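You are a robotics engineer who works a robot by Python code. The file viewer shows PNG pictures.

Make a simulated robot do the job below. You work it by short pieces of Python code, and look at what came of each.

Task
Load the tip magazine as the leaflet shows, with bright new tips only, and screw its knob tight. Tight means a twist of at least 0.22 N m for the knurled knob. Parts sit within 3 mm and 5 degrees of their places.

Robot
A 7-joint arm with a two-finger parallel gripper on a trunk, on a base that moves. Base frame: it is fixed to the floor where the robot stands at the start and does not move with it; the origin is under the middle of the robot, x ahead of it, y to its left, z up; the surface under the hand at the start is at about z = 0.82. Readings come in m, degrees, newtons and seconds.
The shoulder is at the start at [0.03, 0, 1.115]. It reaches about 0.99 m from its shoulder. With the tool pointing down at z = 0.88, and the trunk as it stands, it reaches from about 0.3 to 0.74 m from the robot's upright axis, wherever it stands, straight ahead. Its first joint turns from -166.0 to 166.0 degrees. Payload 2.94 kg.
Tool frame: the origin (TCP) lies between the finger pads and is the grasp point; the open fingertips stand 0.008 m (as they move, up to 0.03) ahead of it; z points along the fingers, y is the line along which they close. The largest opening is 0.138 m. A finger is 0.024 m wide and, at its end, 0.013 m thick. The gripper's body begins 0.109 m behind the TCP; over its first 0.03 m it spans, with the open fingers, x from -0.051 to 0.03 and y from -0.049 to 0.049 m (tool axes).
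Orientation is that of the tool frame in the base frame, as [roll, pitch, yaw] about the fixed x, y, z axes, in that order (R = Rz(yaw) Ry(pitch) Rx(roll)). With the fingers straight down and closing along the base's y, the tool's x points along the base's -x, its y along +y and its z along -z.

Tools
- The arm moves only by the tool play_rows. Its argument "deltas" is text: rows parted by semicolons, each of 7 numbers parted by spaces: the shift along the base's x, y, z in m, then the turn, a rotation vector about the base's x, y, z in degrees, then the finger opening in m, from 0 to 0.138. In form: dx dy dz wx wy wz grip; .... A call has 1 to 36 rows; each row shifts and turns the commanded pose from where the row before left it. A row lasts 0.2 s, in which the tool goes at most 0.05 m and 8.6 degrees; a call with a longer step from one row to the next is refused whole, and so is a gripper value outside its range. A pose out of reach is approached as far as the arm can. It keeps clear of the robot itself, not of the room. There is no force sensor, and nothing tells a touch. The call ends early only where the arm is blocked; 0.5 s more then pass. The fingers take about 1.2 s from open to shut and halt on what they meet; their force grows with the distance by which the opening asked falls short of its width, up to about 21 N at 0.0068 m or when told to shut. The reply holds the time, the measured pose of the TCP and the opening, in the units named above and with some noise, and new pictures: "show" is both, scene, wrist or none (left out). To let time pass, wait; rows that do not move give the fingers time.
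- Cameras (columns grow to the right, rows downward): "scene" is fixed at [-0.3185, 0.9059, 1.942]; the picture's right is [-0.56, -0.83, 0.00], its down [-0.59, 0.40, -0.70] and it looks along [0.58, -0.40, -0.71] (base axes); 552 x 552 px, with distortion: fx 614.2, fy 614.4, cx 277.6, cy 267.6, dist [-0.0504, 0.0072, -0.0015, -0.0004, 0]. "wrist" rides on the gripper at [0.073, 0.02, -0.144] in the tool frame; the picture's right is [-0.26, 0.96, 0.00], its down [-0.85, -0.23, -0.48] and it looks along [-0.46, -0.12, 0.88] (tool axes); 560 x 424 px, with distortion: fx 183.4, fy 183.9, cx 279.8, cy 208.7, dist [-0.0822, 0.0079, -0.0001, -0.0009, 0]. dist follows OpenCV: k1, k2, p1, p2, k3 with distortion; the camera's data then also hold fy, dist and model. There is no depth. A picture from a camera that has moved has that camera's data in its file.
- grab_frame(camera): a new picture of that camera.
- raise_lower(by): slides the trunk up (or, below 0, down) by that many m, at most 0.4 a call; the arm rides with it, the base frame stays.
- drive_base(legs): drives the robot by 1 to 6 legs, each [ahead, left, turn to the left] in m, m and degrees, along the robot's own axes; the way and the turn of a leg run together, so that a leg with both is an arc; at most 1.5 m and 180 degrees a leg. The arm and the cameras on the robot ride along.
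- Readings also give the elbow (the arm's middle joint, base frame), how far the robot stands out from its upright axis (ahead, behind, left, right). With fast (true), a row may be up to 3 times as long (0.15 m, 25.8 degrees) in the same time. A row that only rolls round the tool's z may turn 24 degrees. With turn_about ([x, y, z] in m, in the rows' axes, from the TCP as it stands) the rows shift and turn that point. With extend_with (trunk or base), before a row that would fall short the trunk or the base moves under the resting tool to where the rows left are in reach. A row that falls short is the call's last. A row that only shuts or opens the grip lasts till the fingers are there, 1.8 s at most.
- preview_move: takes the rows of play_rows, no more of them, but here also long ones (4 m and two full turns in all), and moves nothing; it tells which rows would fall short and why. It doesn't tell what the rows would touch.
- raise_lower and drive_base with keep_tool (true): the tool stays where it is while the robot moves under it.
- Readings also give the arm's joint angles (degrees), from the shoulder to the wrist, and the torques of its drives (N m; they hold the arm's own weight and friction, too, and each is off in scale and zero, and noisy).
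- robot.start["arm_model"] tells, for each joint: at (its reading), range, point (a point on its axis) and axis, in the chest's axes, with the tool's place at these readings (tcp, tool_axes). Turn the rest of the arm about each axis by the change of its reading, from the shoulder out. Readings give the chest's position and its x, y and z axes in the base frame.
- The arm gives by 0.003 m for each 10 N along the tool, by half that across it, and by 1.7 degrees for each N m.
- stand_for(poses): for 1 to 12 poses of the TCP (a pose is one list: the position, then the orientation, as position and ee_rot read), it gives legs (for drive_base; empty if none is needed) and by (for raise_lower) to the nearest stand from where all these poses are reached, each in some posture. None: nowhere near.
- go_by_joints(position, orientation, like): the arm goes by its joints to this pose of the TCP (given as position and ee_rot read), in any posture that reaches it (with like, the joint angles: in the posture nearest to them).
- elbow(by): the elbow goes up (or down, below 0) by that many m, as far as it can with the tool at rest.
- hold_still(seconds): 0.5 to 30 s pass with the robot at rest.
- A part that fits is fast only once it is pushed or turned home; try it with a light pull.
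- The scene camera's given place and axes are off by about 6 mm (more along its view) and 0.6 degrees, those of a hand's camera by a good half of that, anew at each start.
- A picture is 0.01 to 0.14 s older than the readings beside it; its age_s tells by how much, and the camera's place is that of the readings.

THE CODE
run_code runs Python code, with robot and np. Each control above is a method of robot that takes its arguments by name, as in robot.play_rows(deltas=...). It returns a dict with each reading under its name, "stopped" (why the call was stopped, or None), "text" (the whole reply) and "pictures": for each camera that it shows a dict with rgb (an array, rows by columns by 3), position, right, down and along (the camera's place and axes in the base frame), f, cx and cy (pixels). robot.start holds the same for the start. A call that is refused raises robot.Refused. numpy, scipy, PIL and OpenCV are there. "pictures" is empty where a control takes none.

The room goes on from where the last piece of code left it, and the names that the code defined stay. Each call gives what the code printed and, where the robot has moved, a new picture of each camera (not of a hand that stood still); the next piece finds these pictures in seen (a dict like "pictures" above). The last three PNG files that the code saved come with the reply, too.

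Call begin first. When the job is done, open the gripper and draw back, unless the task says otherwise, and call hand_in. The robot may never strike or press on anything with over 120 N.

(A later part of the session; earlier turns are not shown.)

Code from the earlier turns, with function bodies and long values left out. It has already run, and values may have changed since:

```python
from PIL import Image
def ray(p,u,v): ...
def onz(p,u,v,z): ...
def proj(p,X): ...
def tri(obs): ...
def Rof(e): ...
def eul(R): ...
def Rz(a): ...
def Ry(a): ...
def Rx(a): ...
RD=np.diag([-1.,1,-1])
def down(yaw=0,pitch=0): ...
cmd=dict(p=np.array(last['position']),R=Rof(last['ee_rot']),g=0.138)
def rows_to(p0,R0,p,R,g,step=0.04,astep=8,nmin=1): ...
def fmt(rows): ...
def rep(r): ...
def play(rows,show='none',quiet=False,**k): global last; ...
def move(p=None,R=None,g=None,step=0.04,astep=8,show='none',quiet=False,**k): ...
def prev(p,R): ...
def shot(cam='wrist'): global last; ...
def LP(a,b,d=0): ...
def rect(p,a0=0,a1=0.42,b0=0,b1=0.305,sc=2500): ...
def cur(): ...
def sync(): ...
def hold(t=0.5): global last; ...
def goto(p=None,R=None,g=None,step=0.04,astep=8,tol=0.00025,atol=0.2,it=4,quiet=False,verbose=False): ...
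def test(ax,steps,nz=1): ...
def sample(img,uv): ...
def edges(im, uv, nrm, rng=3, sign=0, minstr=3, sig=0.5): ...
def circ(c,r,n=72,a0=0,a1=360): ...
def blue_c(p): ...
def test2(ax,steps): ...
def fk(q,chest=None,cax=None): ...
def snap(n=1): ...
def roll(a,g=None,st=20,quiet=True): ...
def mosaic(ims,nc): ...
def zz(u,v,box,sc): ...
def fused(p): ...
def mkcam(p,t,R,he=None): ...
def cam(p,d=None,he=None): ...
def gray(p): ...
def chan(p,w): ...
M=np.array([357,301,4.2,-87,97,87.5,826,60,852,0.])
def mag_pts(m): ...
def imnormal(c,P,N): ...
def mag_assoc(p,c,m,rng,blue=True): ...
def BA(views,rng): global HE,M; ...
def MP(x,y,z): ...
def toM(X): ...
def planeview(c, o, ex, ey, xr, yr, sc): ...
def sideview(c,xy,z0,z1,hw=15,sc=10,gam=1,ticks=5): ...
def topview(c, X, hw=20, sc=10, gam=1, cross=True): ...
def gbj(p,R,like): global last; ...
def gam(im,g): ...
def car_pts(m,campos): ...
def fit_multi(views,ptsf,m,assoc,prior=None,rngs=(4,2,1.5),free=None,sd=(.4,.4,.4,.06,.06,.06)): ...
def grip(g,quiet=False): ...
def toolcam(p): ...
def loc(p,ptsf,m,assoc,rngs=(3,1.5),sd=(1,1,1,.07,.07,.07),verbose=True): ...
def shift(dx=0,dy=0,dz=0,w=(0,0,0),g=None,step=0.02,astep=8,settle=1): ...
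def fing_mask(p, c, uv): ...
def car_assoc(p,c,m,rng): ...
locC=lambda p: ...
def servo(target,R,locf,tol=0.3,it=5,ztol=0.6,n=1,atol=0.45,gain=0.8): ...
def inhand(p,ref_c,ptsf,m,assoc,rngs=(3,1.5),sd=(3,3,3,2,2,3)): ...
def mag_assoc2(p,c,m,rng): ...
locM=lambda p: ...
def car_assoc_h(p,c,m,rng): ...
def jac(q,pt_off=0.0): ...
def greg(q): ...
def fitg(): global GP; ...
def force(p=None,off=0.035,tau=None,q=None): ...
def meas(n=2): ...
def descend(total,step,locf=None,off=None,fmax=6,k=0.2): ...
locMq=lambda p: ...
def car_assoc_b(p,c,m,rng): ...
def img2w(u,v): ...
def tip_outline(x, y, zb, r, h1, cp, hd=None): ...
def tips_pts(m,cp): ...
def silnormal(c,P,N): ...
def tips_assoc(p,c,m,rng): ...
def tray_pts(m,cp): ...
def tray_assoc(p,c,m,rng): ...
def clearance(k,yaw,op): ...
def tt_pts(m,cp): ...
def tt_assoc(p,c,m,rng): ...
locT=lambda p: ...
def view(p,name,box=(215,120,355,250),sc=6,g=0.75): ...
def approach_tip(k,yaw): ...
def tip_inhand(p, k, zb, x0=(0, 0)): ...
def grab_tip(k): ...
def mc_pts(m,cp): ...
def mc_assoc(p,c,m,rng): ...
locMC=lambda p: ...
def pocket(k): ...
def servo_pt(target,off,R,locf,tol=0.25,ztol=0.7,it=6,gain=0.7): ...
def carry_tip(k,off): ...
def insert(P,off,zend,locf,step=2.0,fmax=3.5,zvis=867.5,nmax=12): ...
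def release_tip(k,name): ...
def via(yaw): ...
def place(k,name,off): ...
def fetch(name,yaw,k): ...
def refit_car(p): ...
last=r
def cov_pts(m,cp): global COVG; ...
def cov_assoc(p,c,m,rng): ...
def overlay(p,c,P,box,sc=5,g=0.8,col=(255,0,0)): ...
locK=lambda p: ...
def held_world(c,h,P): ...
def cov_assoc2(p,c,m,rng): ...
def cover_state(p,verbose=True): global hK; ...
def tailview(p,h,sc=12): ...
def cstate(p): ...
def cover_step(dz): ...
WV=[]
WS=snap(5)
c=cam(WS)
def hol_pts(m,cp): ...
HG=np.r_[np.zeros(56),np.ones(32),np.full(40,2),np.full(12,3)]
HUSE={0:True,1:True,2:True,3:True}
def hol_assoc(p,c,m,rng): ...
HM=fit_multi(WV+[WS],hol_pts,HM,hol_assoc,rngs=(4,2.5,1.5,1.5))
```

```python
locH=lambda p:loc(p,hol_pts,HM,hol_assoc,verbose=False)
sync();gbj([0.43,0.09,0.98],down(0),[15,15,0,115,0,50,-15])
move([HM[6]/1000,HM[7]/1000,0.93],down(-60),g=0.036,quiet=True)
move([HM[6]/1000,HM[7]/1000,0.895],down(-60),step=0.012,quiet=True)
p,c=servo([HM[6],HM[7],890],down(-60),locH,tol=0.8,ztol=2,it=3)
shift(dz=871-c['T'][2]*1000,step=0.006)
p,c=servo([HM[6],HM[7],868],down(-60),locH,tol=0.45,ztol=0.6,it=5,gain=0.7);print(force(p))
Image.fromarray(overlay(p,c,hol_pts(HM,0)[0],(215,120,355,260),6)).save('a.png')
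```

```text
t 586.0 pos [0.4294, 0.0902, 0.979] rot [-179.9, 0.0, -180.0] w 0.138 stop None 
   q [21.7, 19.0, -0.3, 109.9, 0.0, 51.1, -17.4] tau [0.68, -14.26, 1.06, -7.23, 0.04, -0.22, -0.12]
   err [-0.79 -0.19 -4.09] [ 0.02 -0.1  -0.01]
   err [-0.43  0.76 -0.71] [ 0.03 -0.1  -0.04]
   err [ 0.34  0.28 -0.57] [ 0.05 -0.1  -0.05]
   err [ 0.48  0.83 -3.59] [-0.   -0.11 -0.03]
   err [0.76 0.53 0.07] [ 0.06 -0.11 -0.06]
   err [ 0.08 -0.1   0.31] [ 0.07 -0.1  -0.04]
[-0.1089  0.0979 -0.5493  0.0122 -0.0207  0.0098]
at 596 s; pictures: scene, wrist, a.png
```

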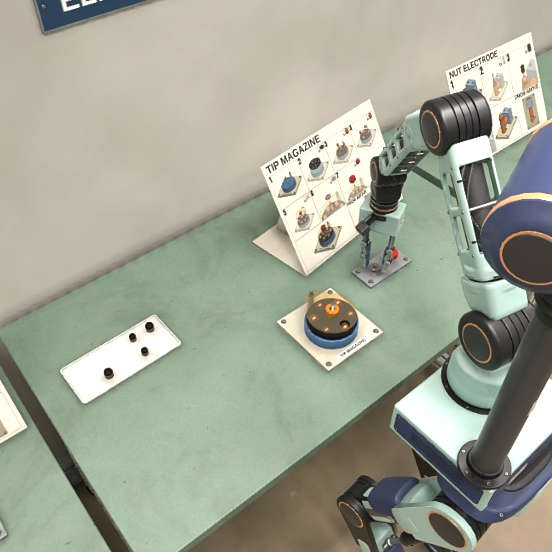

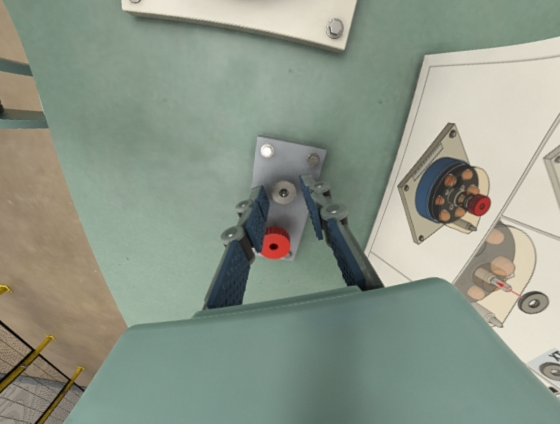

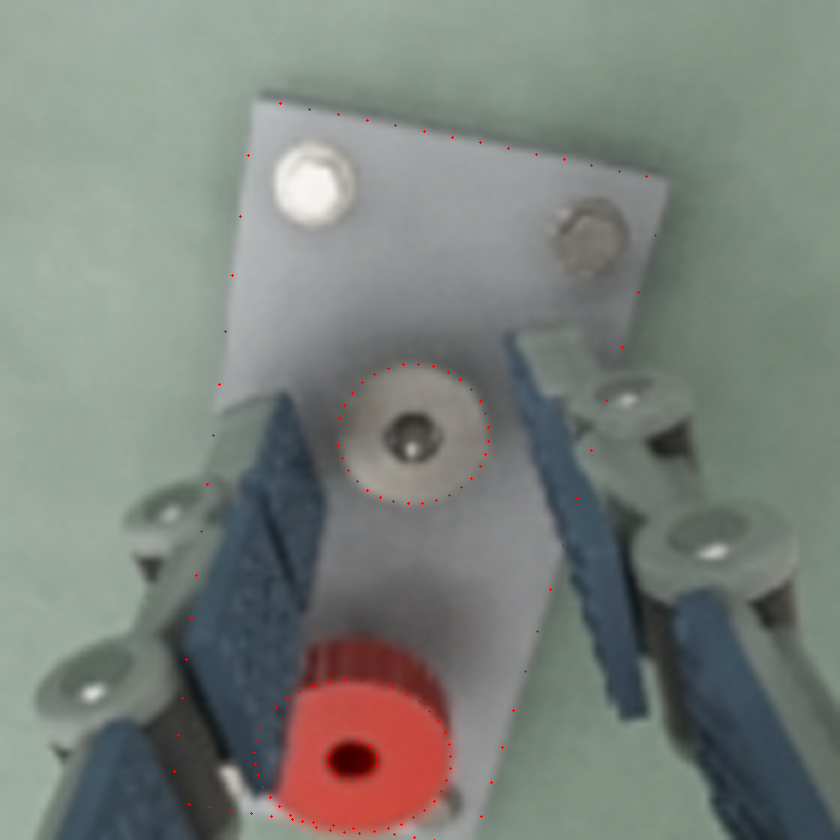

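```python
grip(0.029); grip(0.018)
HUSE[1]=False
pg=snap(3);cg=locH(pg);print(force(pg));zW=cg['T'][2]*1000-HM[8];print('expected',cg['R'].T@(HM[6:9]-cg['T']*1000))
for i in range(4):
    shift(dz=3.5,step=0.002);print(np.round(meas(1),2),last['gripper_width'])
shift(dz=30,step=0.012);sync()
move([0.40,0.13,0.93],quiet=True)
ph=snap(5)
def ringview(p,z,hw=20,sc=16,g=0.8):
    c=mkcam(p,np.zeros(3),RD);return topview(c,[0,0,-z/1000],hw,sc,g)
Image.fromarray(np.hstack([ringview(pg,zW),ringview(ph,zW)])).save('a.png')
```

```text
grip 0.029 -> 0.0292 [0.4401, 0.0922, 0.8684] [0.18, -15.89, -0.08, -6.11, -0.05, -0.12, -0.06]
grip 0.018 -> 0.0256 [0.4401, 0.0922, 0.8684] [0.25, -15.79, -0.07, -6.11, -0.03, -0.14, -0.1]
[-0.1211 -0.0993 -0.7228 -0.0087 -0.0179 -0.0106]
expected [-0.3693 -0.0292 25.1782]
[ 0.17  0.19 -1.05 -0.   -0.01  0.02] 0.0256
[-0.12 -0.01 -0.81  0.01 -0.01  0.  ] 0.0256
[-0.07  0.05 -0.78 -0.   -0.02 -0.  ] 0.0256
[-0.02 -0.07 -0.95  0.   -0.01  0.01] 0.0256
at 605 s; pictures: scene, wrist, a.png
```

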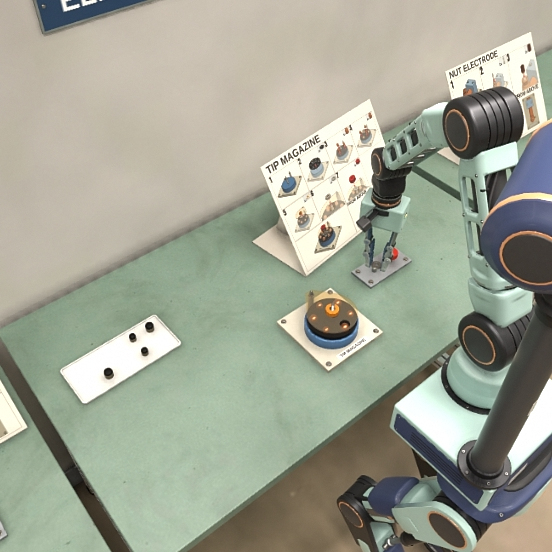

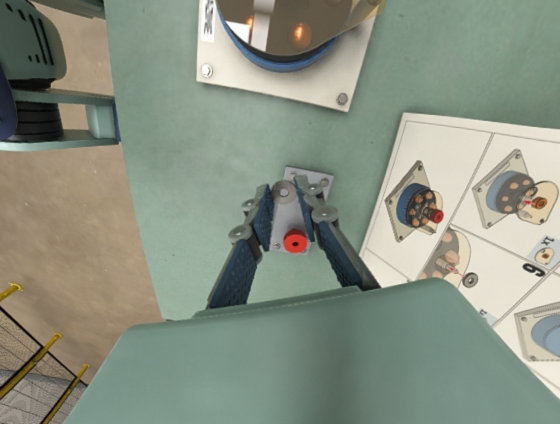

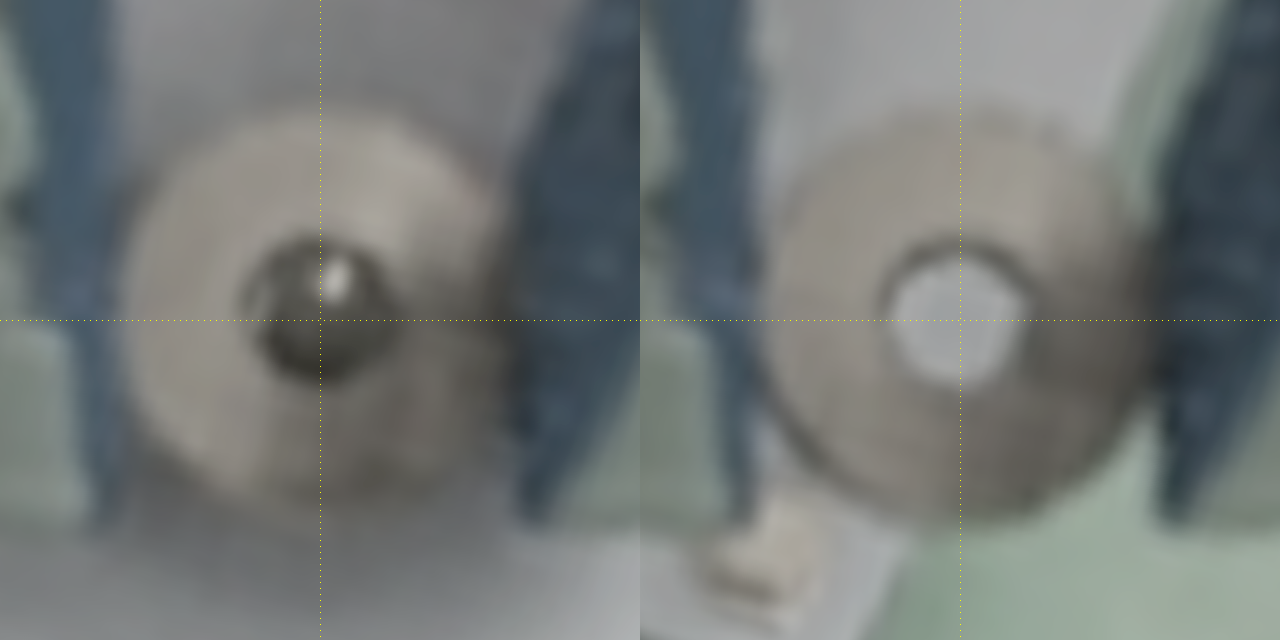

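```python
offW=np.array([-0.45,0.1,28.0]);Rw=down(-60)
move([0.40,0.13,0.985],quiet=True)
move([M[0]/1000,M[1]/1000,0.985],Rw,quiet=True)
move([M[0]/1000,M[1]/1000,0.958],Rw,quiet=True,step=0.01)
p,c=servo_pt([M[0],M[1],925],offW,Rw,locMq,tol=0.8,ztol=3,it=3)
p,c=servo_pt([M[0],M[1],918.5],offW,Rw,locMq,tol=0.4,ztol=1,it=6,gain=0.6)
p=snap(4);Image.fromarray(ringview(p,zW)).save('a.png')
```

```text
err [ 0.26  0.99 -2.25] [ 0.08 -0.08 -0.01]
   err [ 0.18  0.33 -1.83] [ 0.04 -0.12 -0.06]
   err [ 0.22  0.31 -8.3 ] [ 0.04 -0.12 -0.06]
   err [0.39 0.36 0.21] [ 0.03 -0.11 -0.01]
   err [-0.22 -0.52  0.24] [ 0.06 -0.08 -0.03]
   err [-0.19 -0.49  0.26] [ 0.05 -0.08 -0.02]
   err [-0.24 -0.51  0.23] [ 0.06 -0.09 -0.03]
   err [-0.2  -0.52  0.24] [ 0.05 -0.08 -0.03]
   err [-0.22 -0.52  0.28] [ 0.05 -0.08 -0.03]
at 617 s; pictures: scene, wrist, a.png
```

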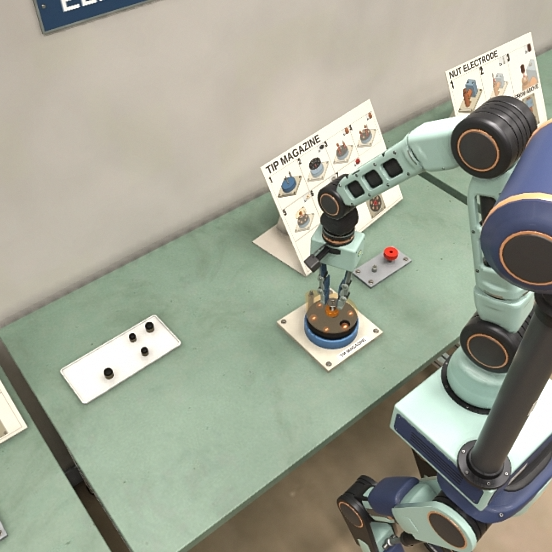

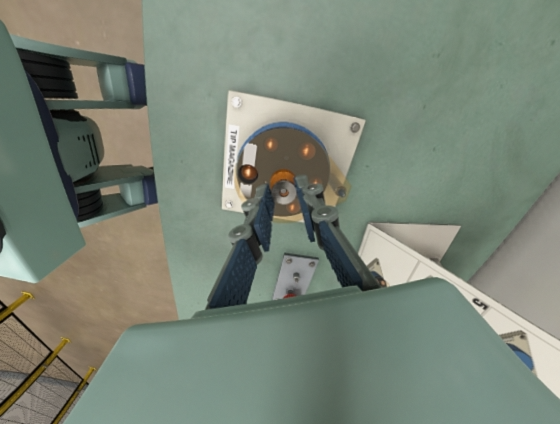

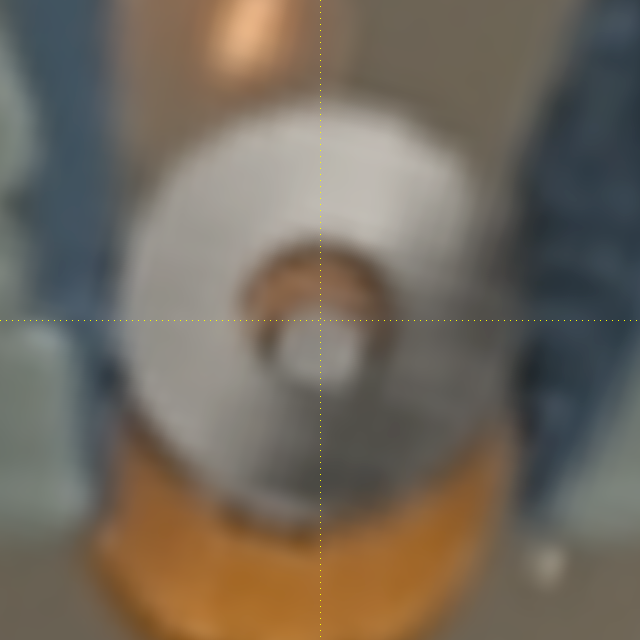

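```python
p,c,pt,F=insert(M[:2],offW,912,locMq,step=1.5,fmax=2.5)
im1=ringview(snap(3),zW)
if pt[2]<913: p,c,pt,F=insert(M[:2],offW,901.5,locMq,step=2.5,fmax=2.5)
p=snap(4);Image.fromarray(np.hstack([im1,ringview(p,zW)])).save('a.png')
```

```text
pt [  0.19   0.51 918.26] F [ 0.01 -0.05 -0.52]
   pt [  0.36  -0.89 917.27] F [-0.13  0.03 -0.24]
   pt [  0.44  -0.87 915.27] F [-0.03 -0.1  -0.47]
   pt [ -0.82  -0.02 913.63] F [ 0.04 -0.07  0.04]
   pt [ -0.03  -0.59 912.68] F [-0.15 -0.03 -0.56]
   pt [  0.48   0.24 911.5 ] F [ 0.97  1.09 -0.05]
   pt [  0.43   0.24 911.58] F [1.33 1.15 0.06]
   pt [  0.11   0.22 909.97] F [-0.08 -0.05 -0.68]
   pt [ -0.45   0.51 907.37] F [-0.03 -0.   -0.23]
   pt [ -0.72  -0.36 905.12] F [-0.96 -0.42 -0.78]
   pt [ -0.73  -0.37 902.52] F [-0.09 -0.02 -0.18]
   pt [ -0.14   0.49 901.49] F [-0.11 -0.05 -0.61]
at 630 s; pictures: scene, wrist, a.png
```

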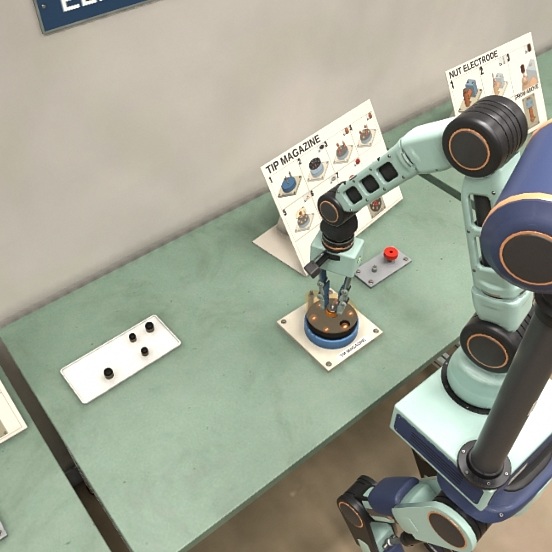

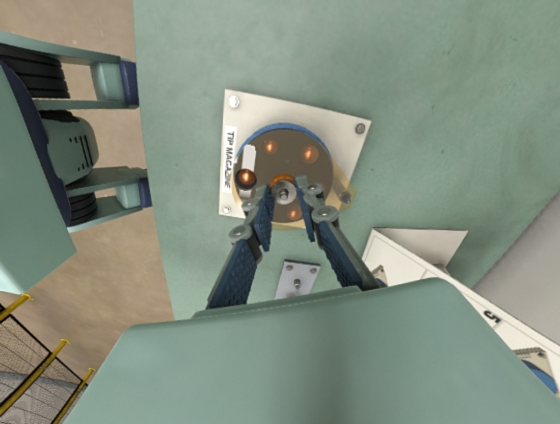

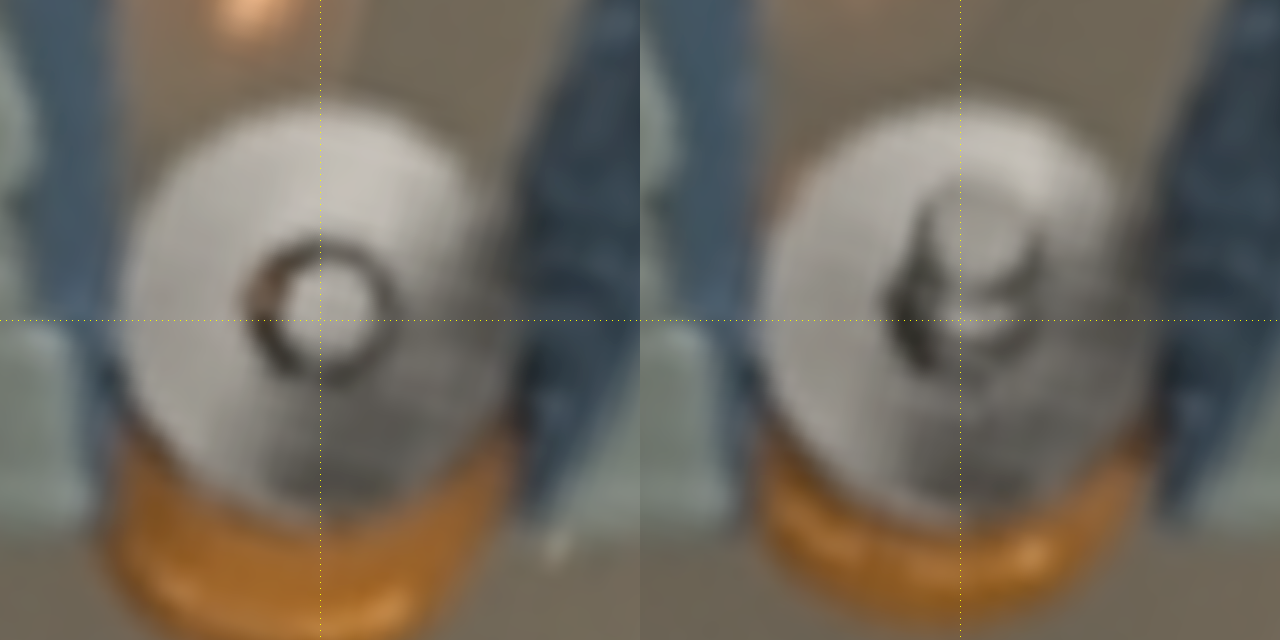

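```python
shift(dz=-0.5);print(meas(1))
grip(0.036);shift(dz=22,step=0.005)
p=snap(4);c=locMq(p);im1=topview(c,MP(0,0,901.3),22,14,0.8)
shift(dz=40,step=0.02);sync()
move([0.36,0.43,0.99],down(-90),g=0.138,quiet=True)
move([0.36,0.43,0.93],down(-90,50),quiet=True)
move([0.36,0.385,0.905],down(-90,56),quiet=True); SV4=snap(5); rep(last)
c=locM(SV4); print(c['position'])
Image.fromarray(np.hstack([im1,sideview(c,MP(0,0,0),878,922,25,14,0.7,2)])).save('a.png')
```

```text
[ 0.4888 -0.0167 -0.5079  0.0005 -0.0085  0.0084]
grip 0.036 -> 0.0359 [0.3551, 0.2996, 0.93] [0.23, -10.92, 0.69, -6.3, -0.04, -0.12, -0.06]
t 638.8 pos [0.359, 0.3852, 0.9051] rot [-180.0, 55.7, 89.8] w 0.1381 stop None 
   q [-49.5, 49.8, -8.8, 95.4, -28.8, 81.3, 152.8] tau [0.23, -19.04, -0.87, -4.86, -0.65, 1.1, -0.08]
loc n 43 rms 0.12 d [ 0.6972  0.6391 -1.1154 -0.0371 -0.0156  0.0287] TCP [359.0014 386.0858 903.9964] rot [-179.9882   55.7736   89.747 ]
[0.3762 0.546  0.9261]
at 639 s; pictures: scene, wrist, a.png
```

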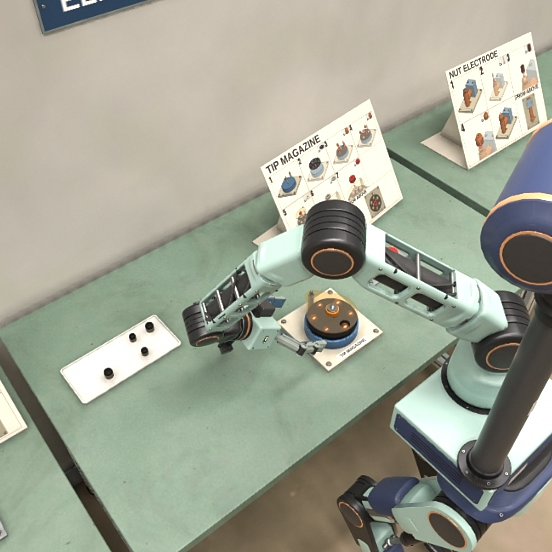

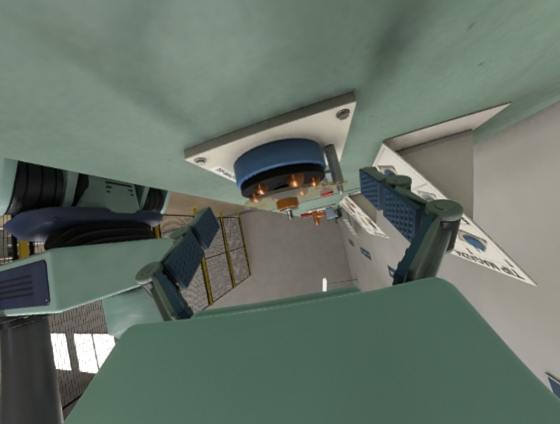

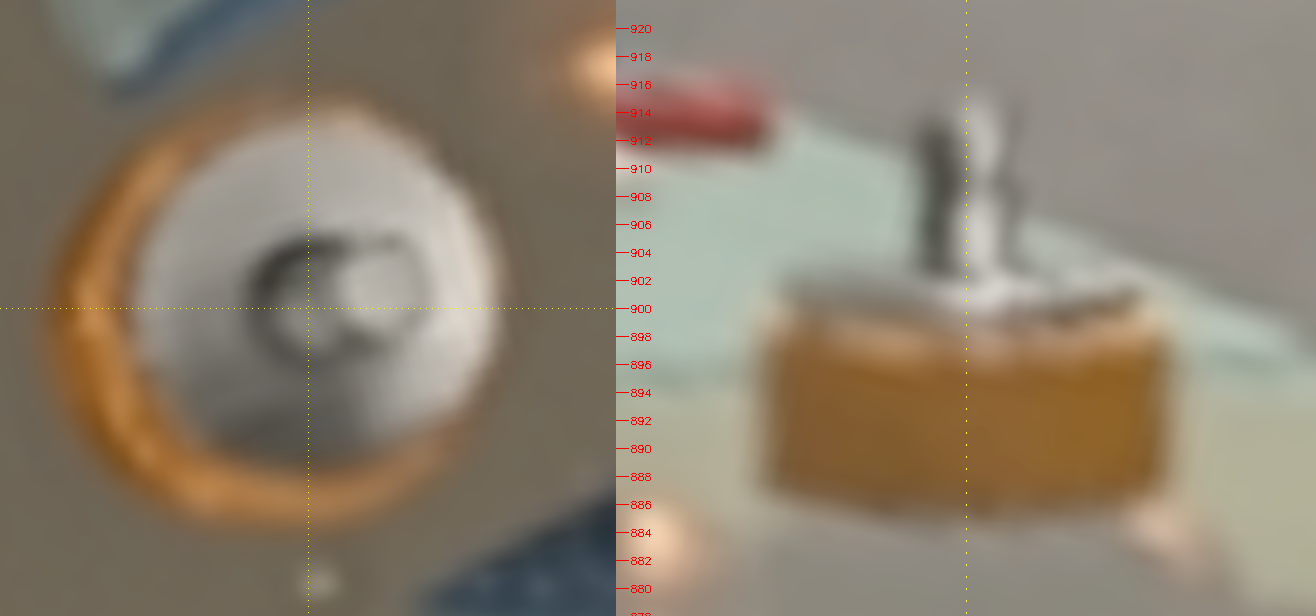

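```python
sync()
move([0.36,0.43,0.97],down(-90,50),quiet=True)
move([0.38,0.33,1.03],down(-30,0),quiet=True)
gbj([0.43,0.06,1.0],down(0),[20,15,0,115,0,50,-20])
KN=HM[10:13].copy()
move([KN[0]/1000,KN[1]/1000,0.94],down(75),g=0.048,quiet=True)
move([KN[0]/1000,KN[1]/1000,0.905],down(75),step=0.012,quiet=True)
p,c=servo([KN[0],KN[1],901],down(75),locH,tol=0.8,ztol=2,it=3)
shift(dz=880-c['T'][2]*1000,step=0.006)
p,c=servo([KN[0],KN[1],877],down(75),locH,tol=0.35,ztol=0.7,it=6,gain=0.7);print(force(p))
Image.fromarray(overlay(p,c,hol_pts(HM,0)[0],(215,120,355,260),6,col=(0,255,0))).save('a.png')
```

```text
t 644.0 pos [0.4295, 0.0597, 0.9994] rot [179.8, 0.2, 180.0] w 0.1381 stop None 
   q [22.2, 18.8, -4.2, 106.5, 1.9, 54.7, -22.7] tau [-0.31, -13.91, 0.49, -7.85, -0.07, -0.18, -0.06]
   err [ 1.36  1.18 -4.16] [-0.1  -0.11  0.01]
   err [ 0.32 -0.11 -0.09] [-0.11 -0.1  -0.01]
   err [-0.65 -0.24 -2.62] [-0.11 -0.1   0.01]
   err [-0.61 -0.1   0.31] [-0.12 -0.13  0.02]
   err [-0.69 -0.24  0.51] [-0.13 -0.13  0.02]
   err [ 0.65 -0.13  0.67] [-0.11 -0.06  0.02]
   err [-0.11  0.58 -0.53] [-0.12 -0.09 -0.01]
   err [-0.07  0.66 -0.71] [-0.11 -0.1   0.01]
   err [-0.01 -0.06 -0.26] [-0.1  -0.14 -0.03]
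[ 0.0127 -0.0154 -0.7308 -0.0078 -0.0078 -0.0197]
at 657 s; pictures: scene, wrist, a.png
```

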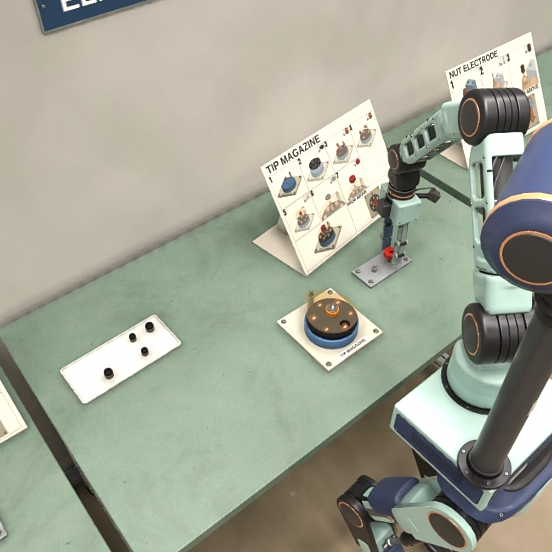

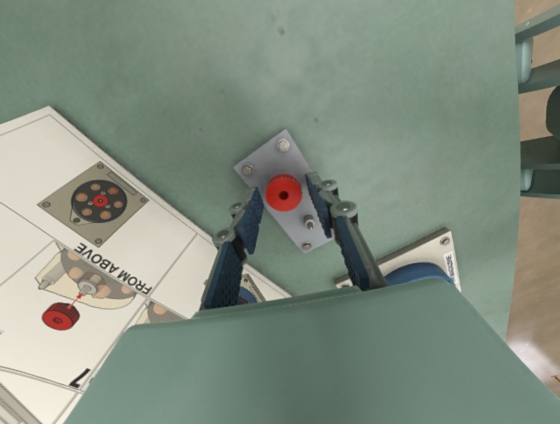

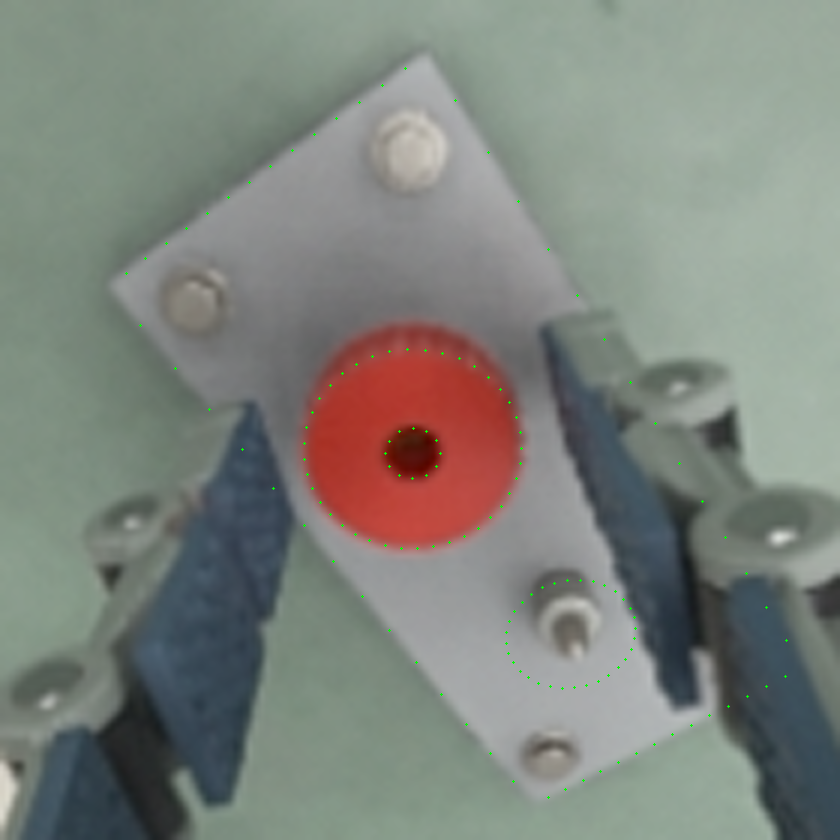

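```python
grip(0.040); grip(0.026)
pg=snap(3);cg=locH(pg);print(force(pg));zN=cg['T'][2]*1000-KN[2];print('expected',cg['R'].T@(KN-cg['T']*1000))
free=True
for dz in (1.5,1.5,3,3,3,4):
    shift(dz=dz,step=0.002);F=meas(1);print(np.round(F,2),last['gripper_width'],last['position'])
    if F[2]>4: free=False;break
if free: shift(dz=30,step=0.012)
ph=snap(5)
Image.fromarray(np.hstack([ringview(pg,zN,25,13),ringview(ph,zN,25,13)])).save('a.png')
```

```text
grip 0.04 -> 0.0402 [0.4433, 0.0353, 0.8779] [0.26, -16.72, 1.47, -6.65, -0.08, -0.13, -0.08]
grip 0.026 -> 0.0359 [0.4433, 0.0353, 0.8778] [0.26, -16.7, 1.53, -6.58, -0.06, -0.1, -0.08]
[-0.0305  0.0296 -0.2048  0.0054 -0.0078  0.0055]
expected [ 0.0912  0.0972 17.3855]
[ 0.06  0.03 -0.63 -0.   -0.   -0.  ] 0.0359 [0.442, 0.0384, 0.8789]
[-0.65  0.36 -0.73  0.01 -0.02 -0.01] 0.0359 [0.442, 0.0376, 0.8815]
[ 0.03 -0.02 -0.31  0.01  0.    0.  ] 0.0359 [0.4423, 0.0369, 0.8823]
[-0.08 -0.   -0.33  0.01 -0.01 -0.01] 0.0359 [0.4421, 0.038, 0.8852]
[ 0.06 -0.11 -0.55  0.    0.01  0.01] 0.0359 [0.4426, 0.0373, 0.8876]
[ 0.03 -0.08 -0.58  0.01 -0.   -0.  ] 0.0359 [0.4437, 0.0365, 0.8918]
at 667 s; pictures: scene, wrist, a.png
```

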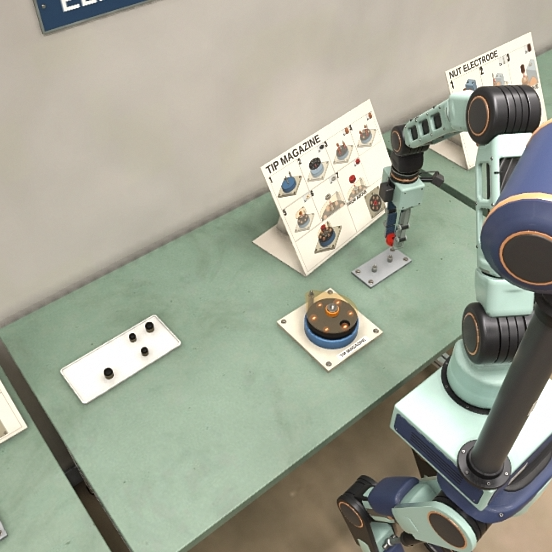

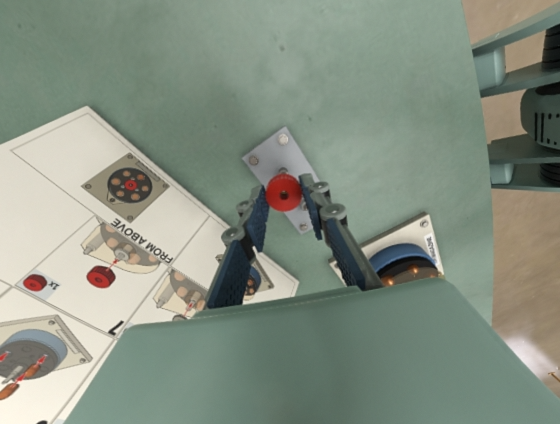

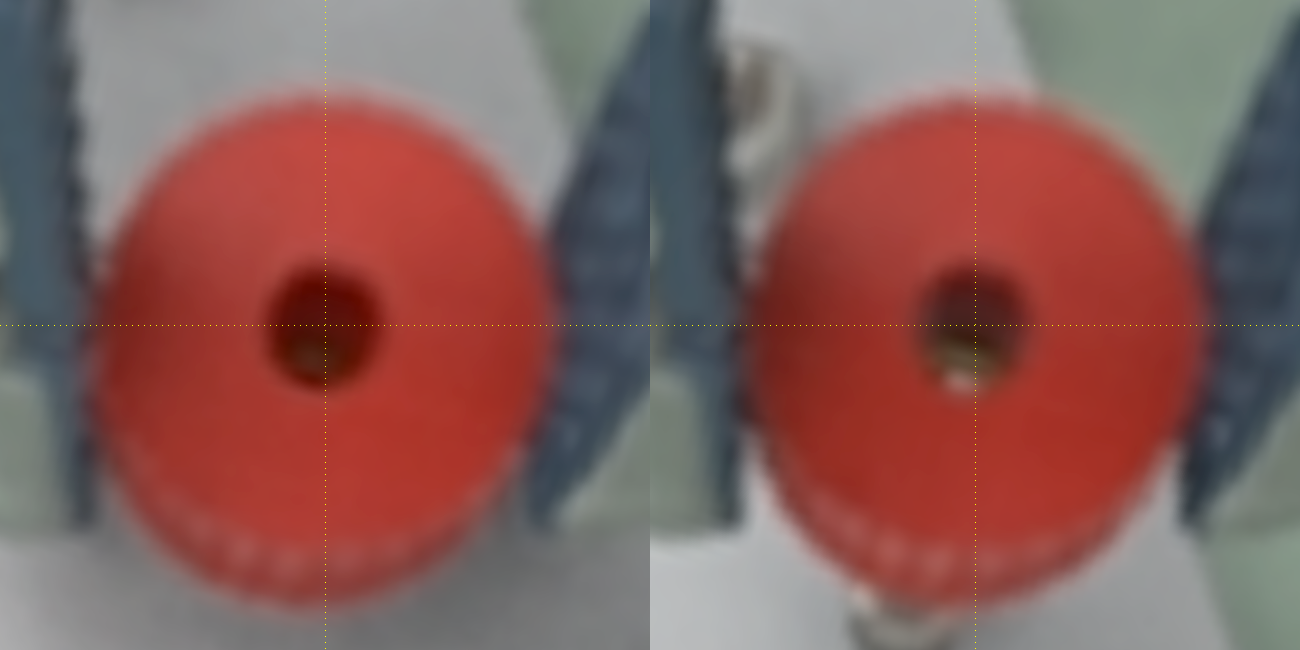

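```python
offN=np.array([0.1,0.05,zN+19.9]);sync()
move([0.42,0.08,0.995],quiet=True)
move([M[0]/1000,M[1]/1000,0.995],down(75),quiet=True)
roll(75);rep(last);print(last['text'].split('\n')[7])
Rn=down(150)
move([M[0]/1000,M[1]/1000,0.968],Rn,quiet=True,step=0.01)
p,c=servo_pt([M[0],M[1],925],offN,Rn,locMq,tol=0.8,ztol=3,it=3)
p,c=servo_pt([M[0],M[1],918.5],offN,Rn,locMq,tol=0.45,ztol=1,it=6,gain=0.6)
p=snap(4);view(p,'a.png')
```

```text
t 670.9 pos [0.3543, 0.3, 0.9949] rot [179.9, -0.1, -30.0] w 0.0359 stop None 
   q [18.3, 6.3, 27.7, 125.4, -4.0, 49.0, -133.4] tau [0.14, -8.12, 1.41, -7.75, -0.1, -0.1, -0.06]
joints allow a turn about the tool's z of: [310.0, -40.0]
   err [-1.18 -0.71 -4.94] [0.04 0.12 0.26]
   err [ 0.06 -0.55  0.05] [0.09 0.06 0.25]
   err [ 0.06 -0.57 -6.44] [0.09 0.05 0.25]
   err [ 0.07 -0.6  -0.45] [0.09 0.1  0.24]
   err [ 0.05 -0.6  -0.48] [0.09 0.1  0.25]
   err [ 0.04 -0.6  -0.51] [0.09 0.1  0.25]
   err [-0.11  0.09 -0.36] [0.08 0.1  0.24]
at 679 s; pictures: scene, wrist, a.png
```

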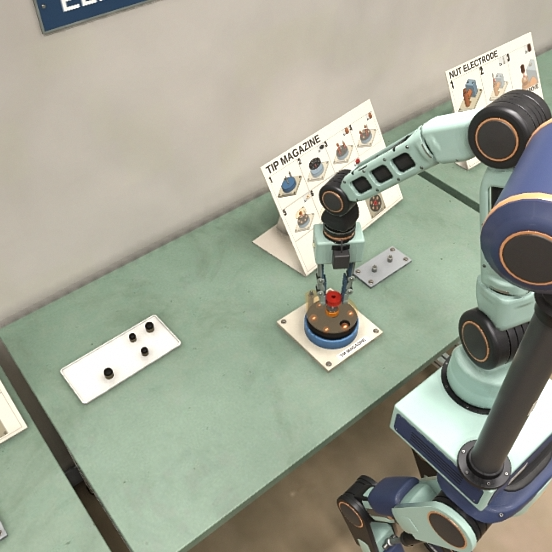

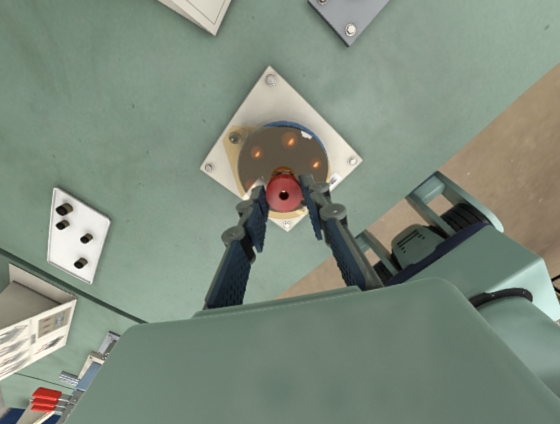

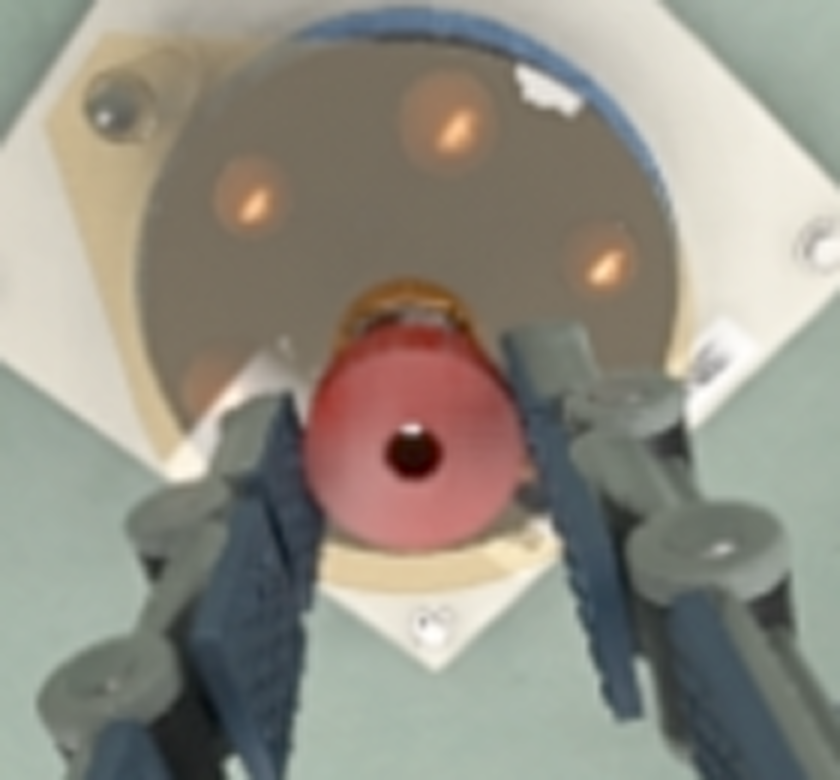

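```python
p,c,pt,F=insert(M[:2],offN,903,locMq,step=1.5,fmax=3.0,nmax=14);view(p,'a.png')
```

```text
pt [  0.12  -0.13 918.88] F [ 0.09 -0.01 -0.72]
   pt [  0.1   -0.06 916.78] F [ 0.03  0.01 -0.55]
   pt [ -0.69   0.41 914.74] F [ 0.06 -0.04 -0.42]
   pt [ -0.51  -0.15 913.45] F [ 0.08 -0.02 -0.79]
   pt [  0.35  -0.61 912.31] F [ 0.02 -0.44 -0.36]
   pt [  0.31  -0.62 910.16] F [ 0.05 -0.07 -0.14]
   pt [ -0.37  -0.05 909.04] F [-0.4  -0.06 -0.46]
   pt [  0.02   0.07 907.55] F [-1.01 -0.08  0.58]
   pt [ -0.     0.05 907.53] F [ 0.03 -0.   -3.43]
contact
at 687 s; pictures: scene, wrist, a.png
```

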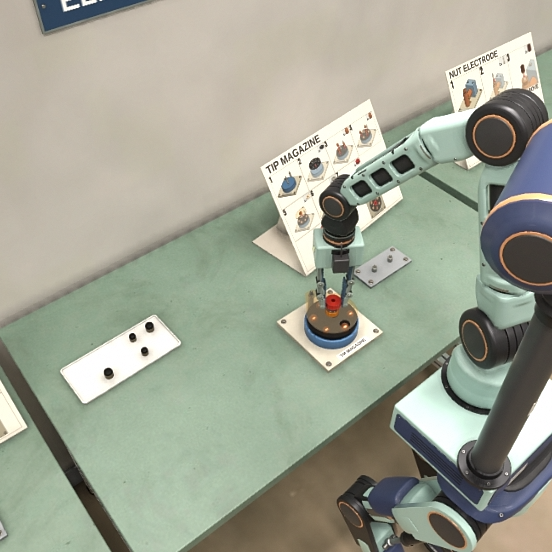

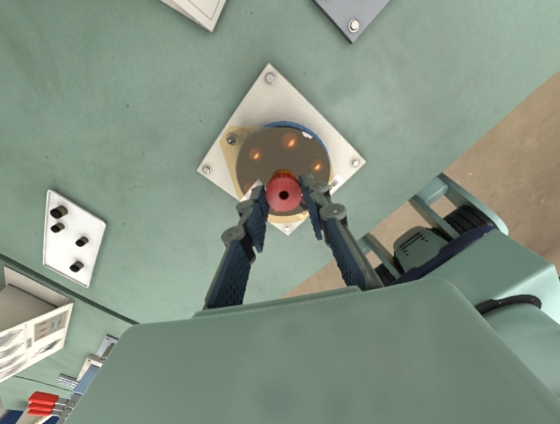

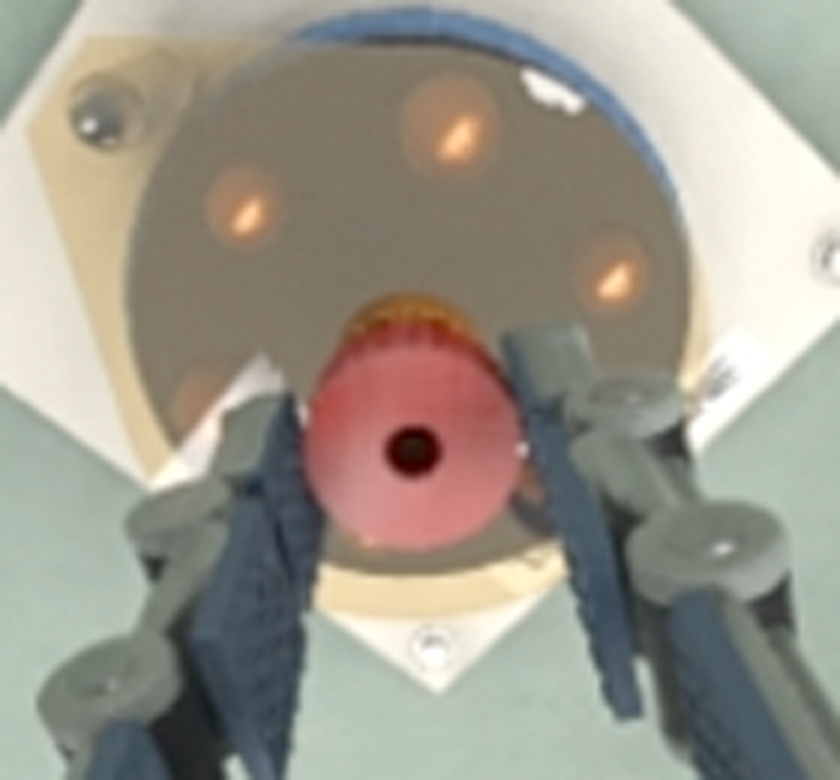

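```python
TURN=[0.0];LOG=[]
def state(show=True,n=1):
    p=snap(1);c=locMq(p);pt=c['T']*1000+c['R']@offN;F=force(p);yaw=(eul(c['R'])[2]+360)%360-180
    t7=p['tau'][6]-(greg(p['q'])@GP)[6]
    if show: print('turn %.0f yaw %.1f pt %s F %s Mz %.3f t7 %.3f w %.4f q3 %.0f q7 %.0f tilt %.2f'%(TURN[0],yaw,np.round(pt-[M[0],M[1],0],2),np.round(F[:3],1),F[5],t7,p['w'],p['q'][2],p['q'][6],np.degrees(np.arccos(-c['R'][2,2]))))
    LOG.append((TURN[0],pt.copy(),F.copy(),t7));return p,c,pt,F,t7
def twist(a,dz=0,lat=(0,0),st=7.5):
    n=int(np.ceil(abs(a)/st));g=cmd['g']
    play([[lat[0]/1000/n,lat[1]/1000/n,dz/1000/n,0,0,-a/n,g]]*n+[[0,0,0,0,0,0,g]],quiet=True);TURN[0]+=a
def stroke(total,seg=30,pitch=1.3,fz=-3,tmax=0.12):
    done=0;p,c,pt,F,t7=state()
    while done<total-1e-6:
        a=min(seg,total-done);lat=np.clip(-0.12*F[:2],-.5,.5);dz=-pitch*a/360+np.clip(0.1*(fz-F[2]),-.4,.4)
        twist(a,dz,lat);done+=a;p,c,pt,F,t7=state()
        if abs(t7)>tmax or np.abs(F[:3]).max()>14: print('halt');return p,False
    return p,True
p,ok=stroke(150);view(p,'a.png')
```

```text
turn 0 yaw 149.7 pt [ -0.     0.05 907.55] F [ 0.1  0.1 -3.7] Mz -0.011 t7 0.012 w 0.0359 q3 30 q7 -128 tilt 0.09
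turn 30 yaw 120.2 pt [  0.06   0.15 907.56] F [-1.9  1.2 -3.6] Mz -0.036 t7 0.042 w 0.0359 q3 25 q7 -100 tilt 0.36
turn 60 yaw 89.8 pt [ -0.06   0.13 907.24] F [ 2.1  0.2 -4.2] Mz -0.035 t7 0.032 w 0.0359 q3 20 q7 -71 tilt 0.08
turn 90 yaw 59.8 pt [  0.19   0.1  907.16] F [-0.2  0.2 -3.7] Mz -0.036 t7 0.032 w 0.0359 q3 16 q7 -43 tilt 0.11
turn 120 yaw 30.0 pt [  0.09   0.08 907.23] F [-0.1 -0.3 -3.5] Mz -0.028 t7 0.022 w 0.0359 q3 11 q7 -14 tilt 0.08
turn 150 yaw -0.3 pt [  0.07  -0.02 907.06] F [-2.   1.3 -0.9] Mz -0.012 t7 0.002 w 0.0359 q3 6 q7 15 tilt 0.10
at 696 s; pictures: scene, wrist, a.png
```

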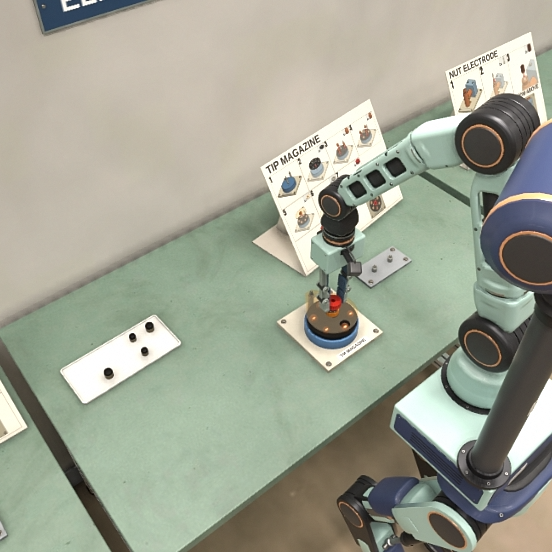

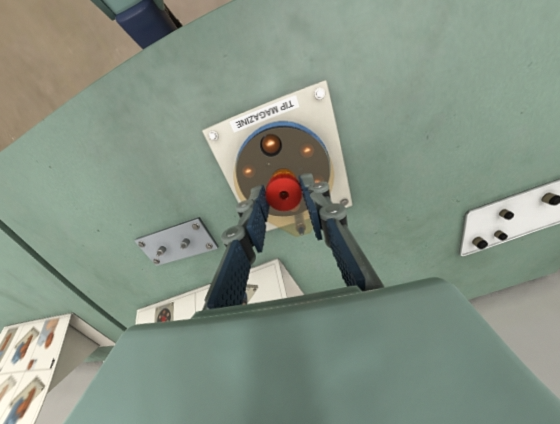

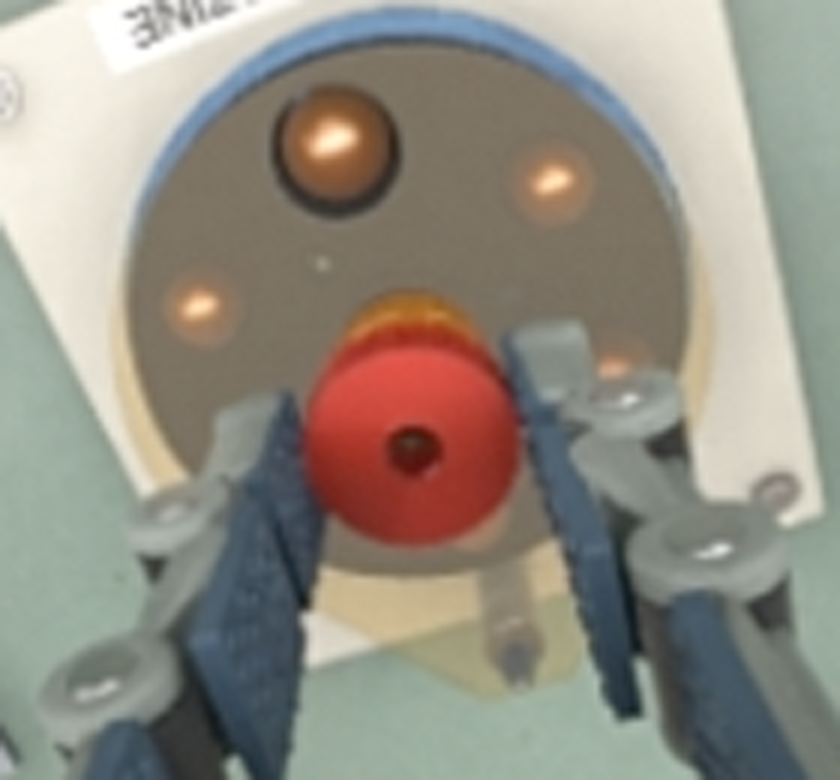

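```python
p,ok=stroke(150);view(p,'a.png')
```

```text
turn 150 yaw -0.3 pt [  0.07  -0.02 907.03] F [-2.1  1.3 -1. ] Mz -0.010 t7 -0.008 w 0.0359 q3 6 q7 15 tilt 0.10
turn 180 yaw -30.2 pt [  0.07  -0.13 906.87] F [-1.9  1.5 -3.8] Mz -0.033 t7 0.032 w 0.0359 q3 2 q7 43 tilt 0.07
turn 210 yaw -60.1 pt [ -0.04  -0.1  906.82] F [ 0.6  2.4 -3.2] Mz -0.055 t7 0.072 w 0.0359 q3 -2 q7 72 tilt 0.14
turn 240 yaw -90.3 pt [ -0.02  -0.03 906.63] F [ 2.1  0.8 -3. ] Mz -0.006 t7 0.002 w 0.0359 q3 -7 q7 100 tilt 0.12
turn 270 yaw -120.2 pt [ -0.08   0.03 906.6 ] F [ 1.4 -0.9 -3.3] Mz 0.012 t7 -0.038 w 0.0359 q3 -11 q7 129 tilt 0.12
turn 300 yaw -150.2 pt [ -0.14  -0.1  906.83] F [ 1.7 -1.9 -0.7] Mz -0.083 t7 0.092 w 0.0359 q3 -16 q7 158 tilt 0.20
at 704 s; pictures: scene, wrist, a.png
```

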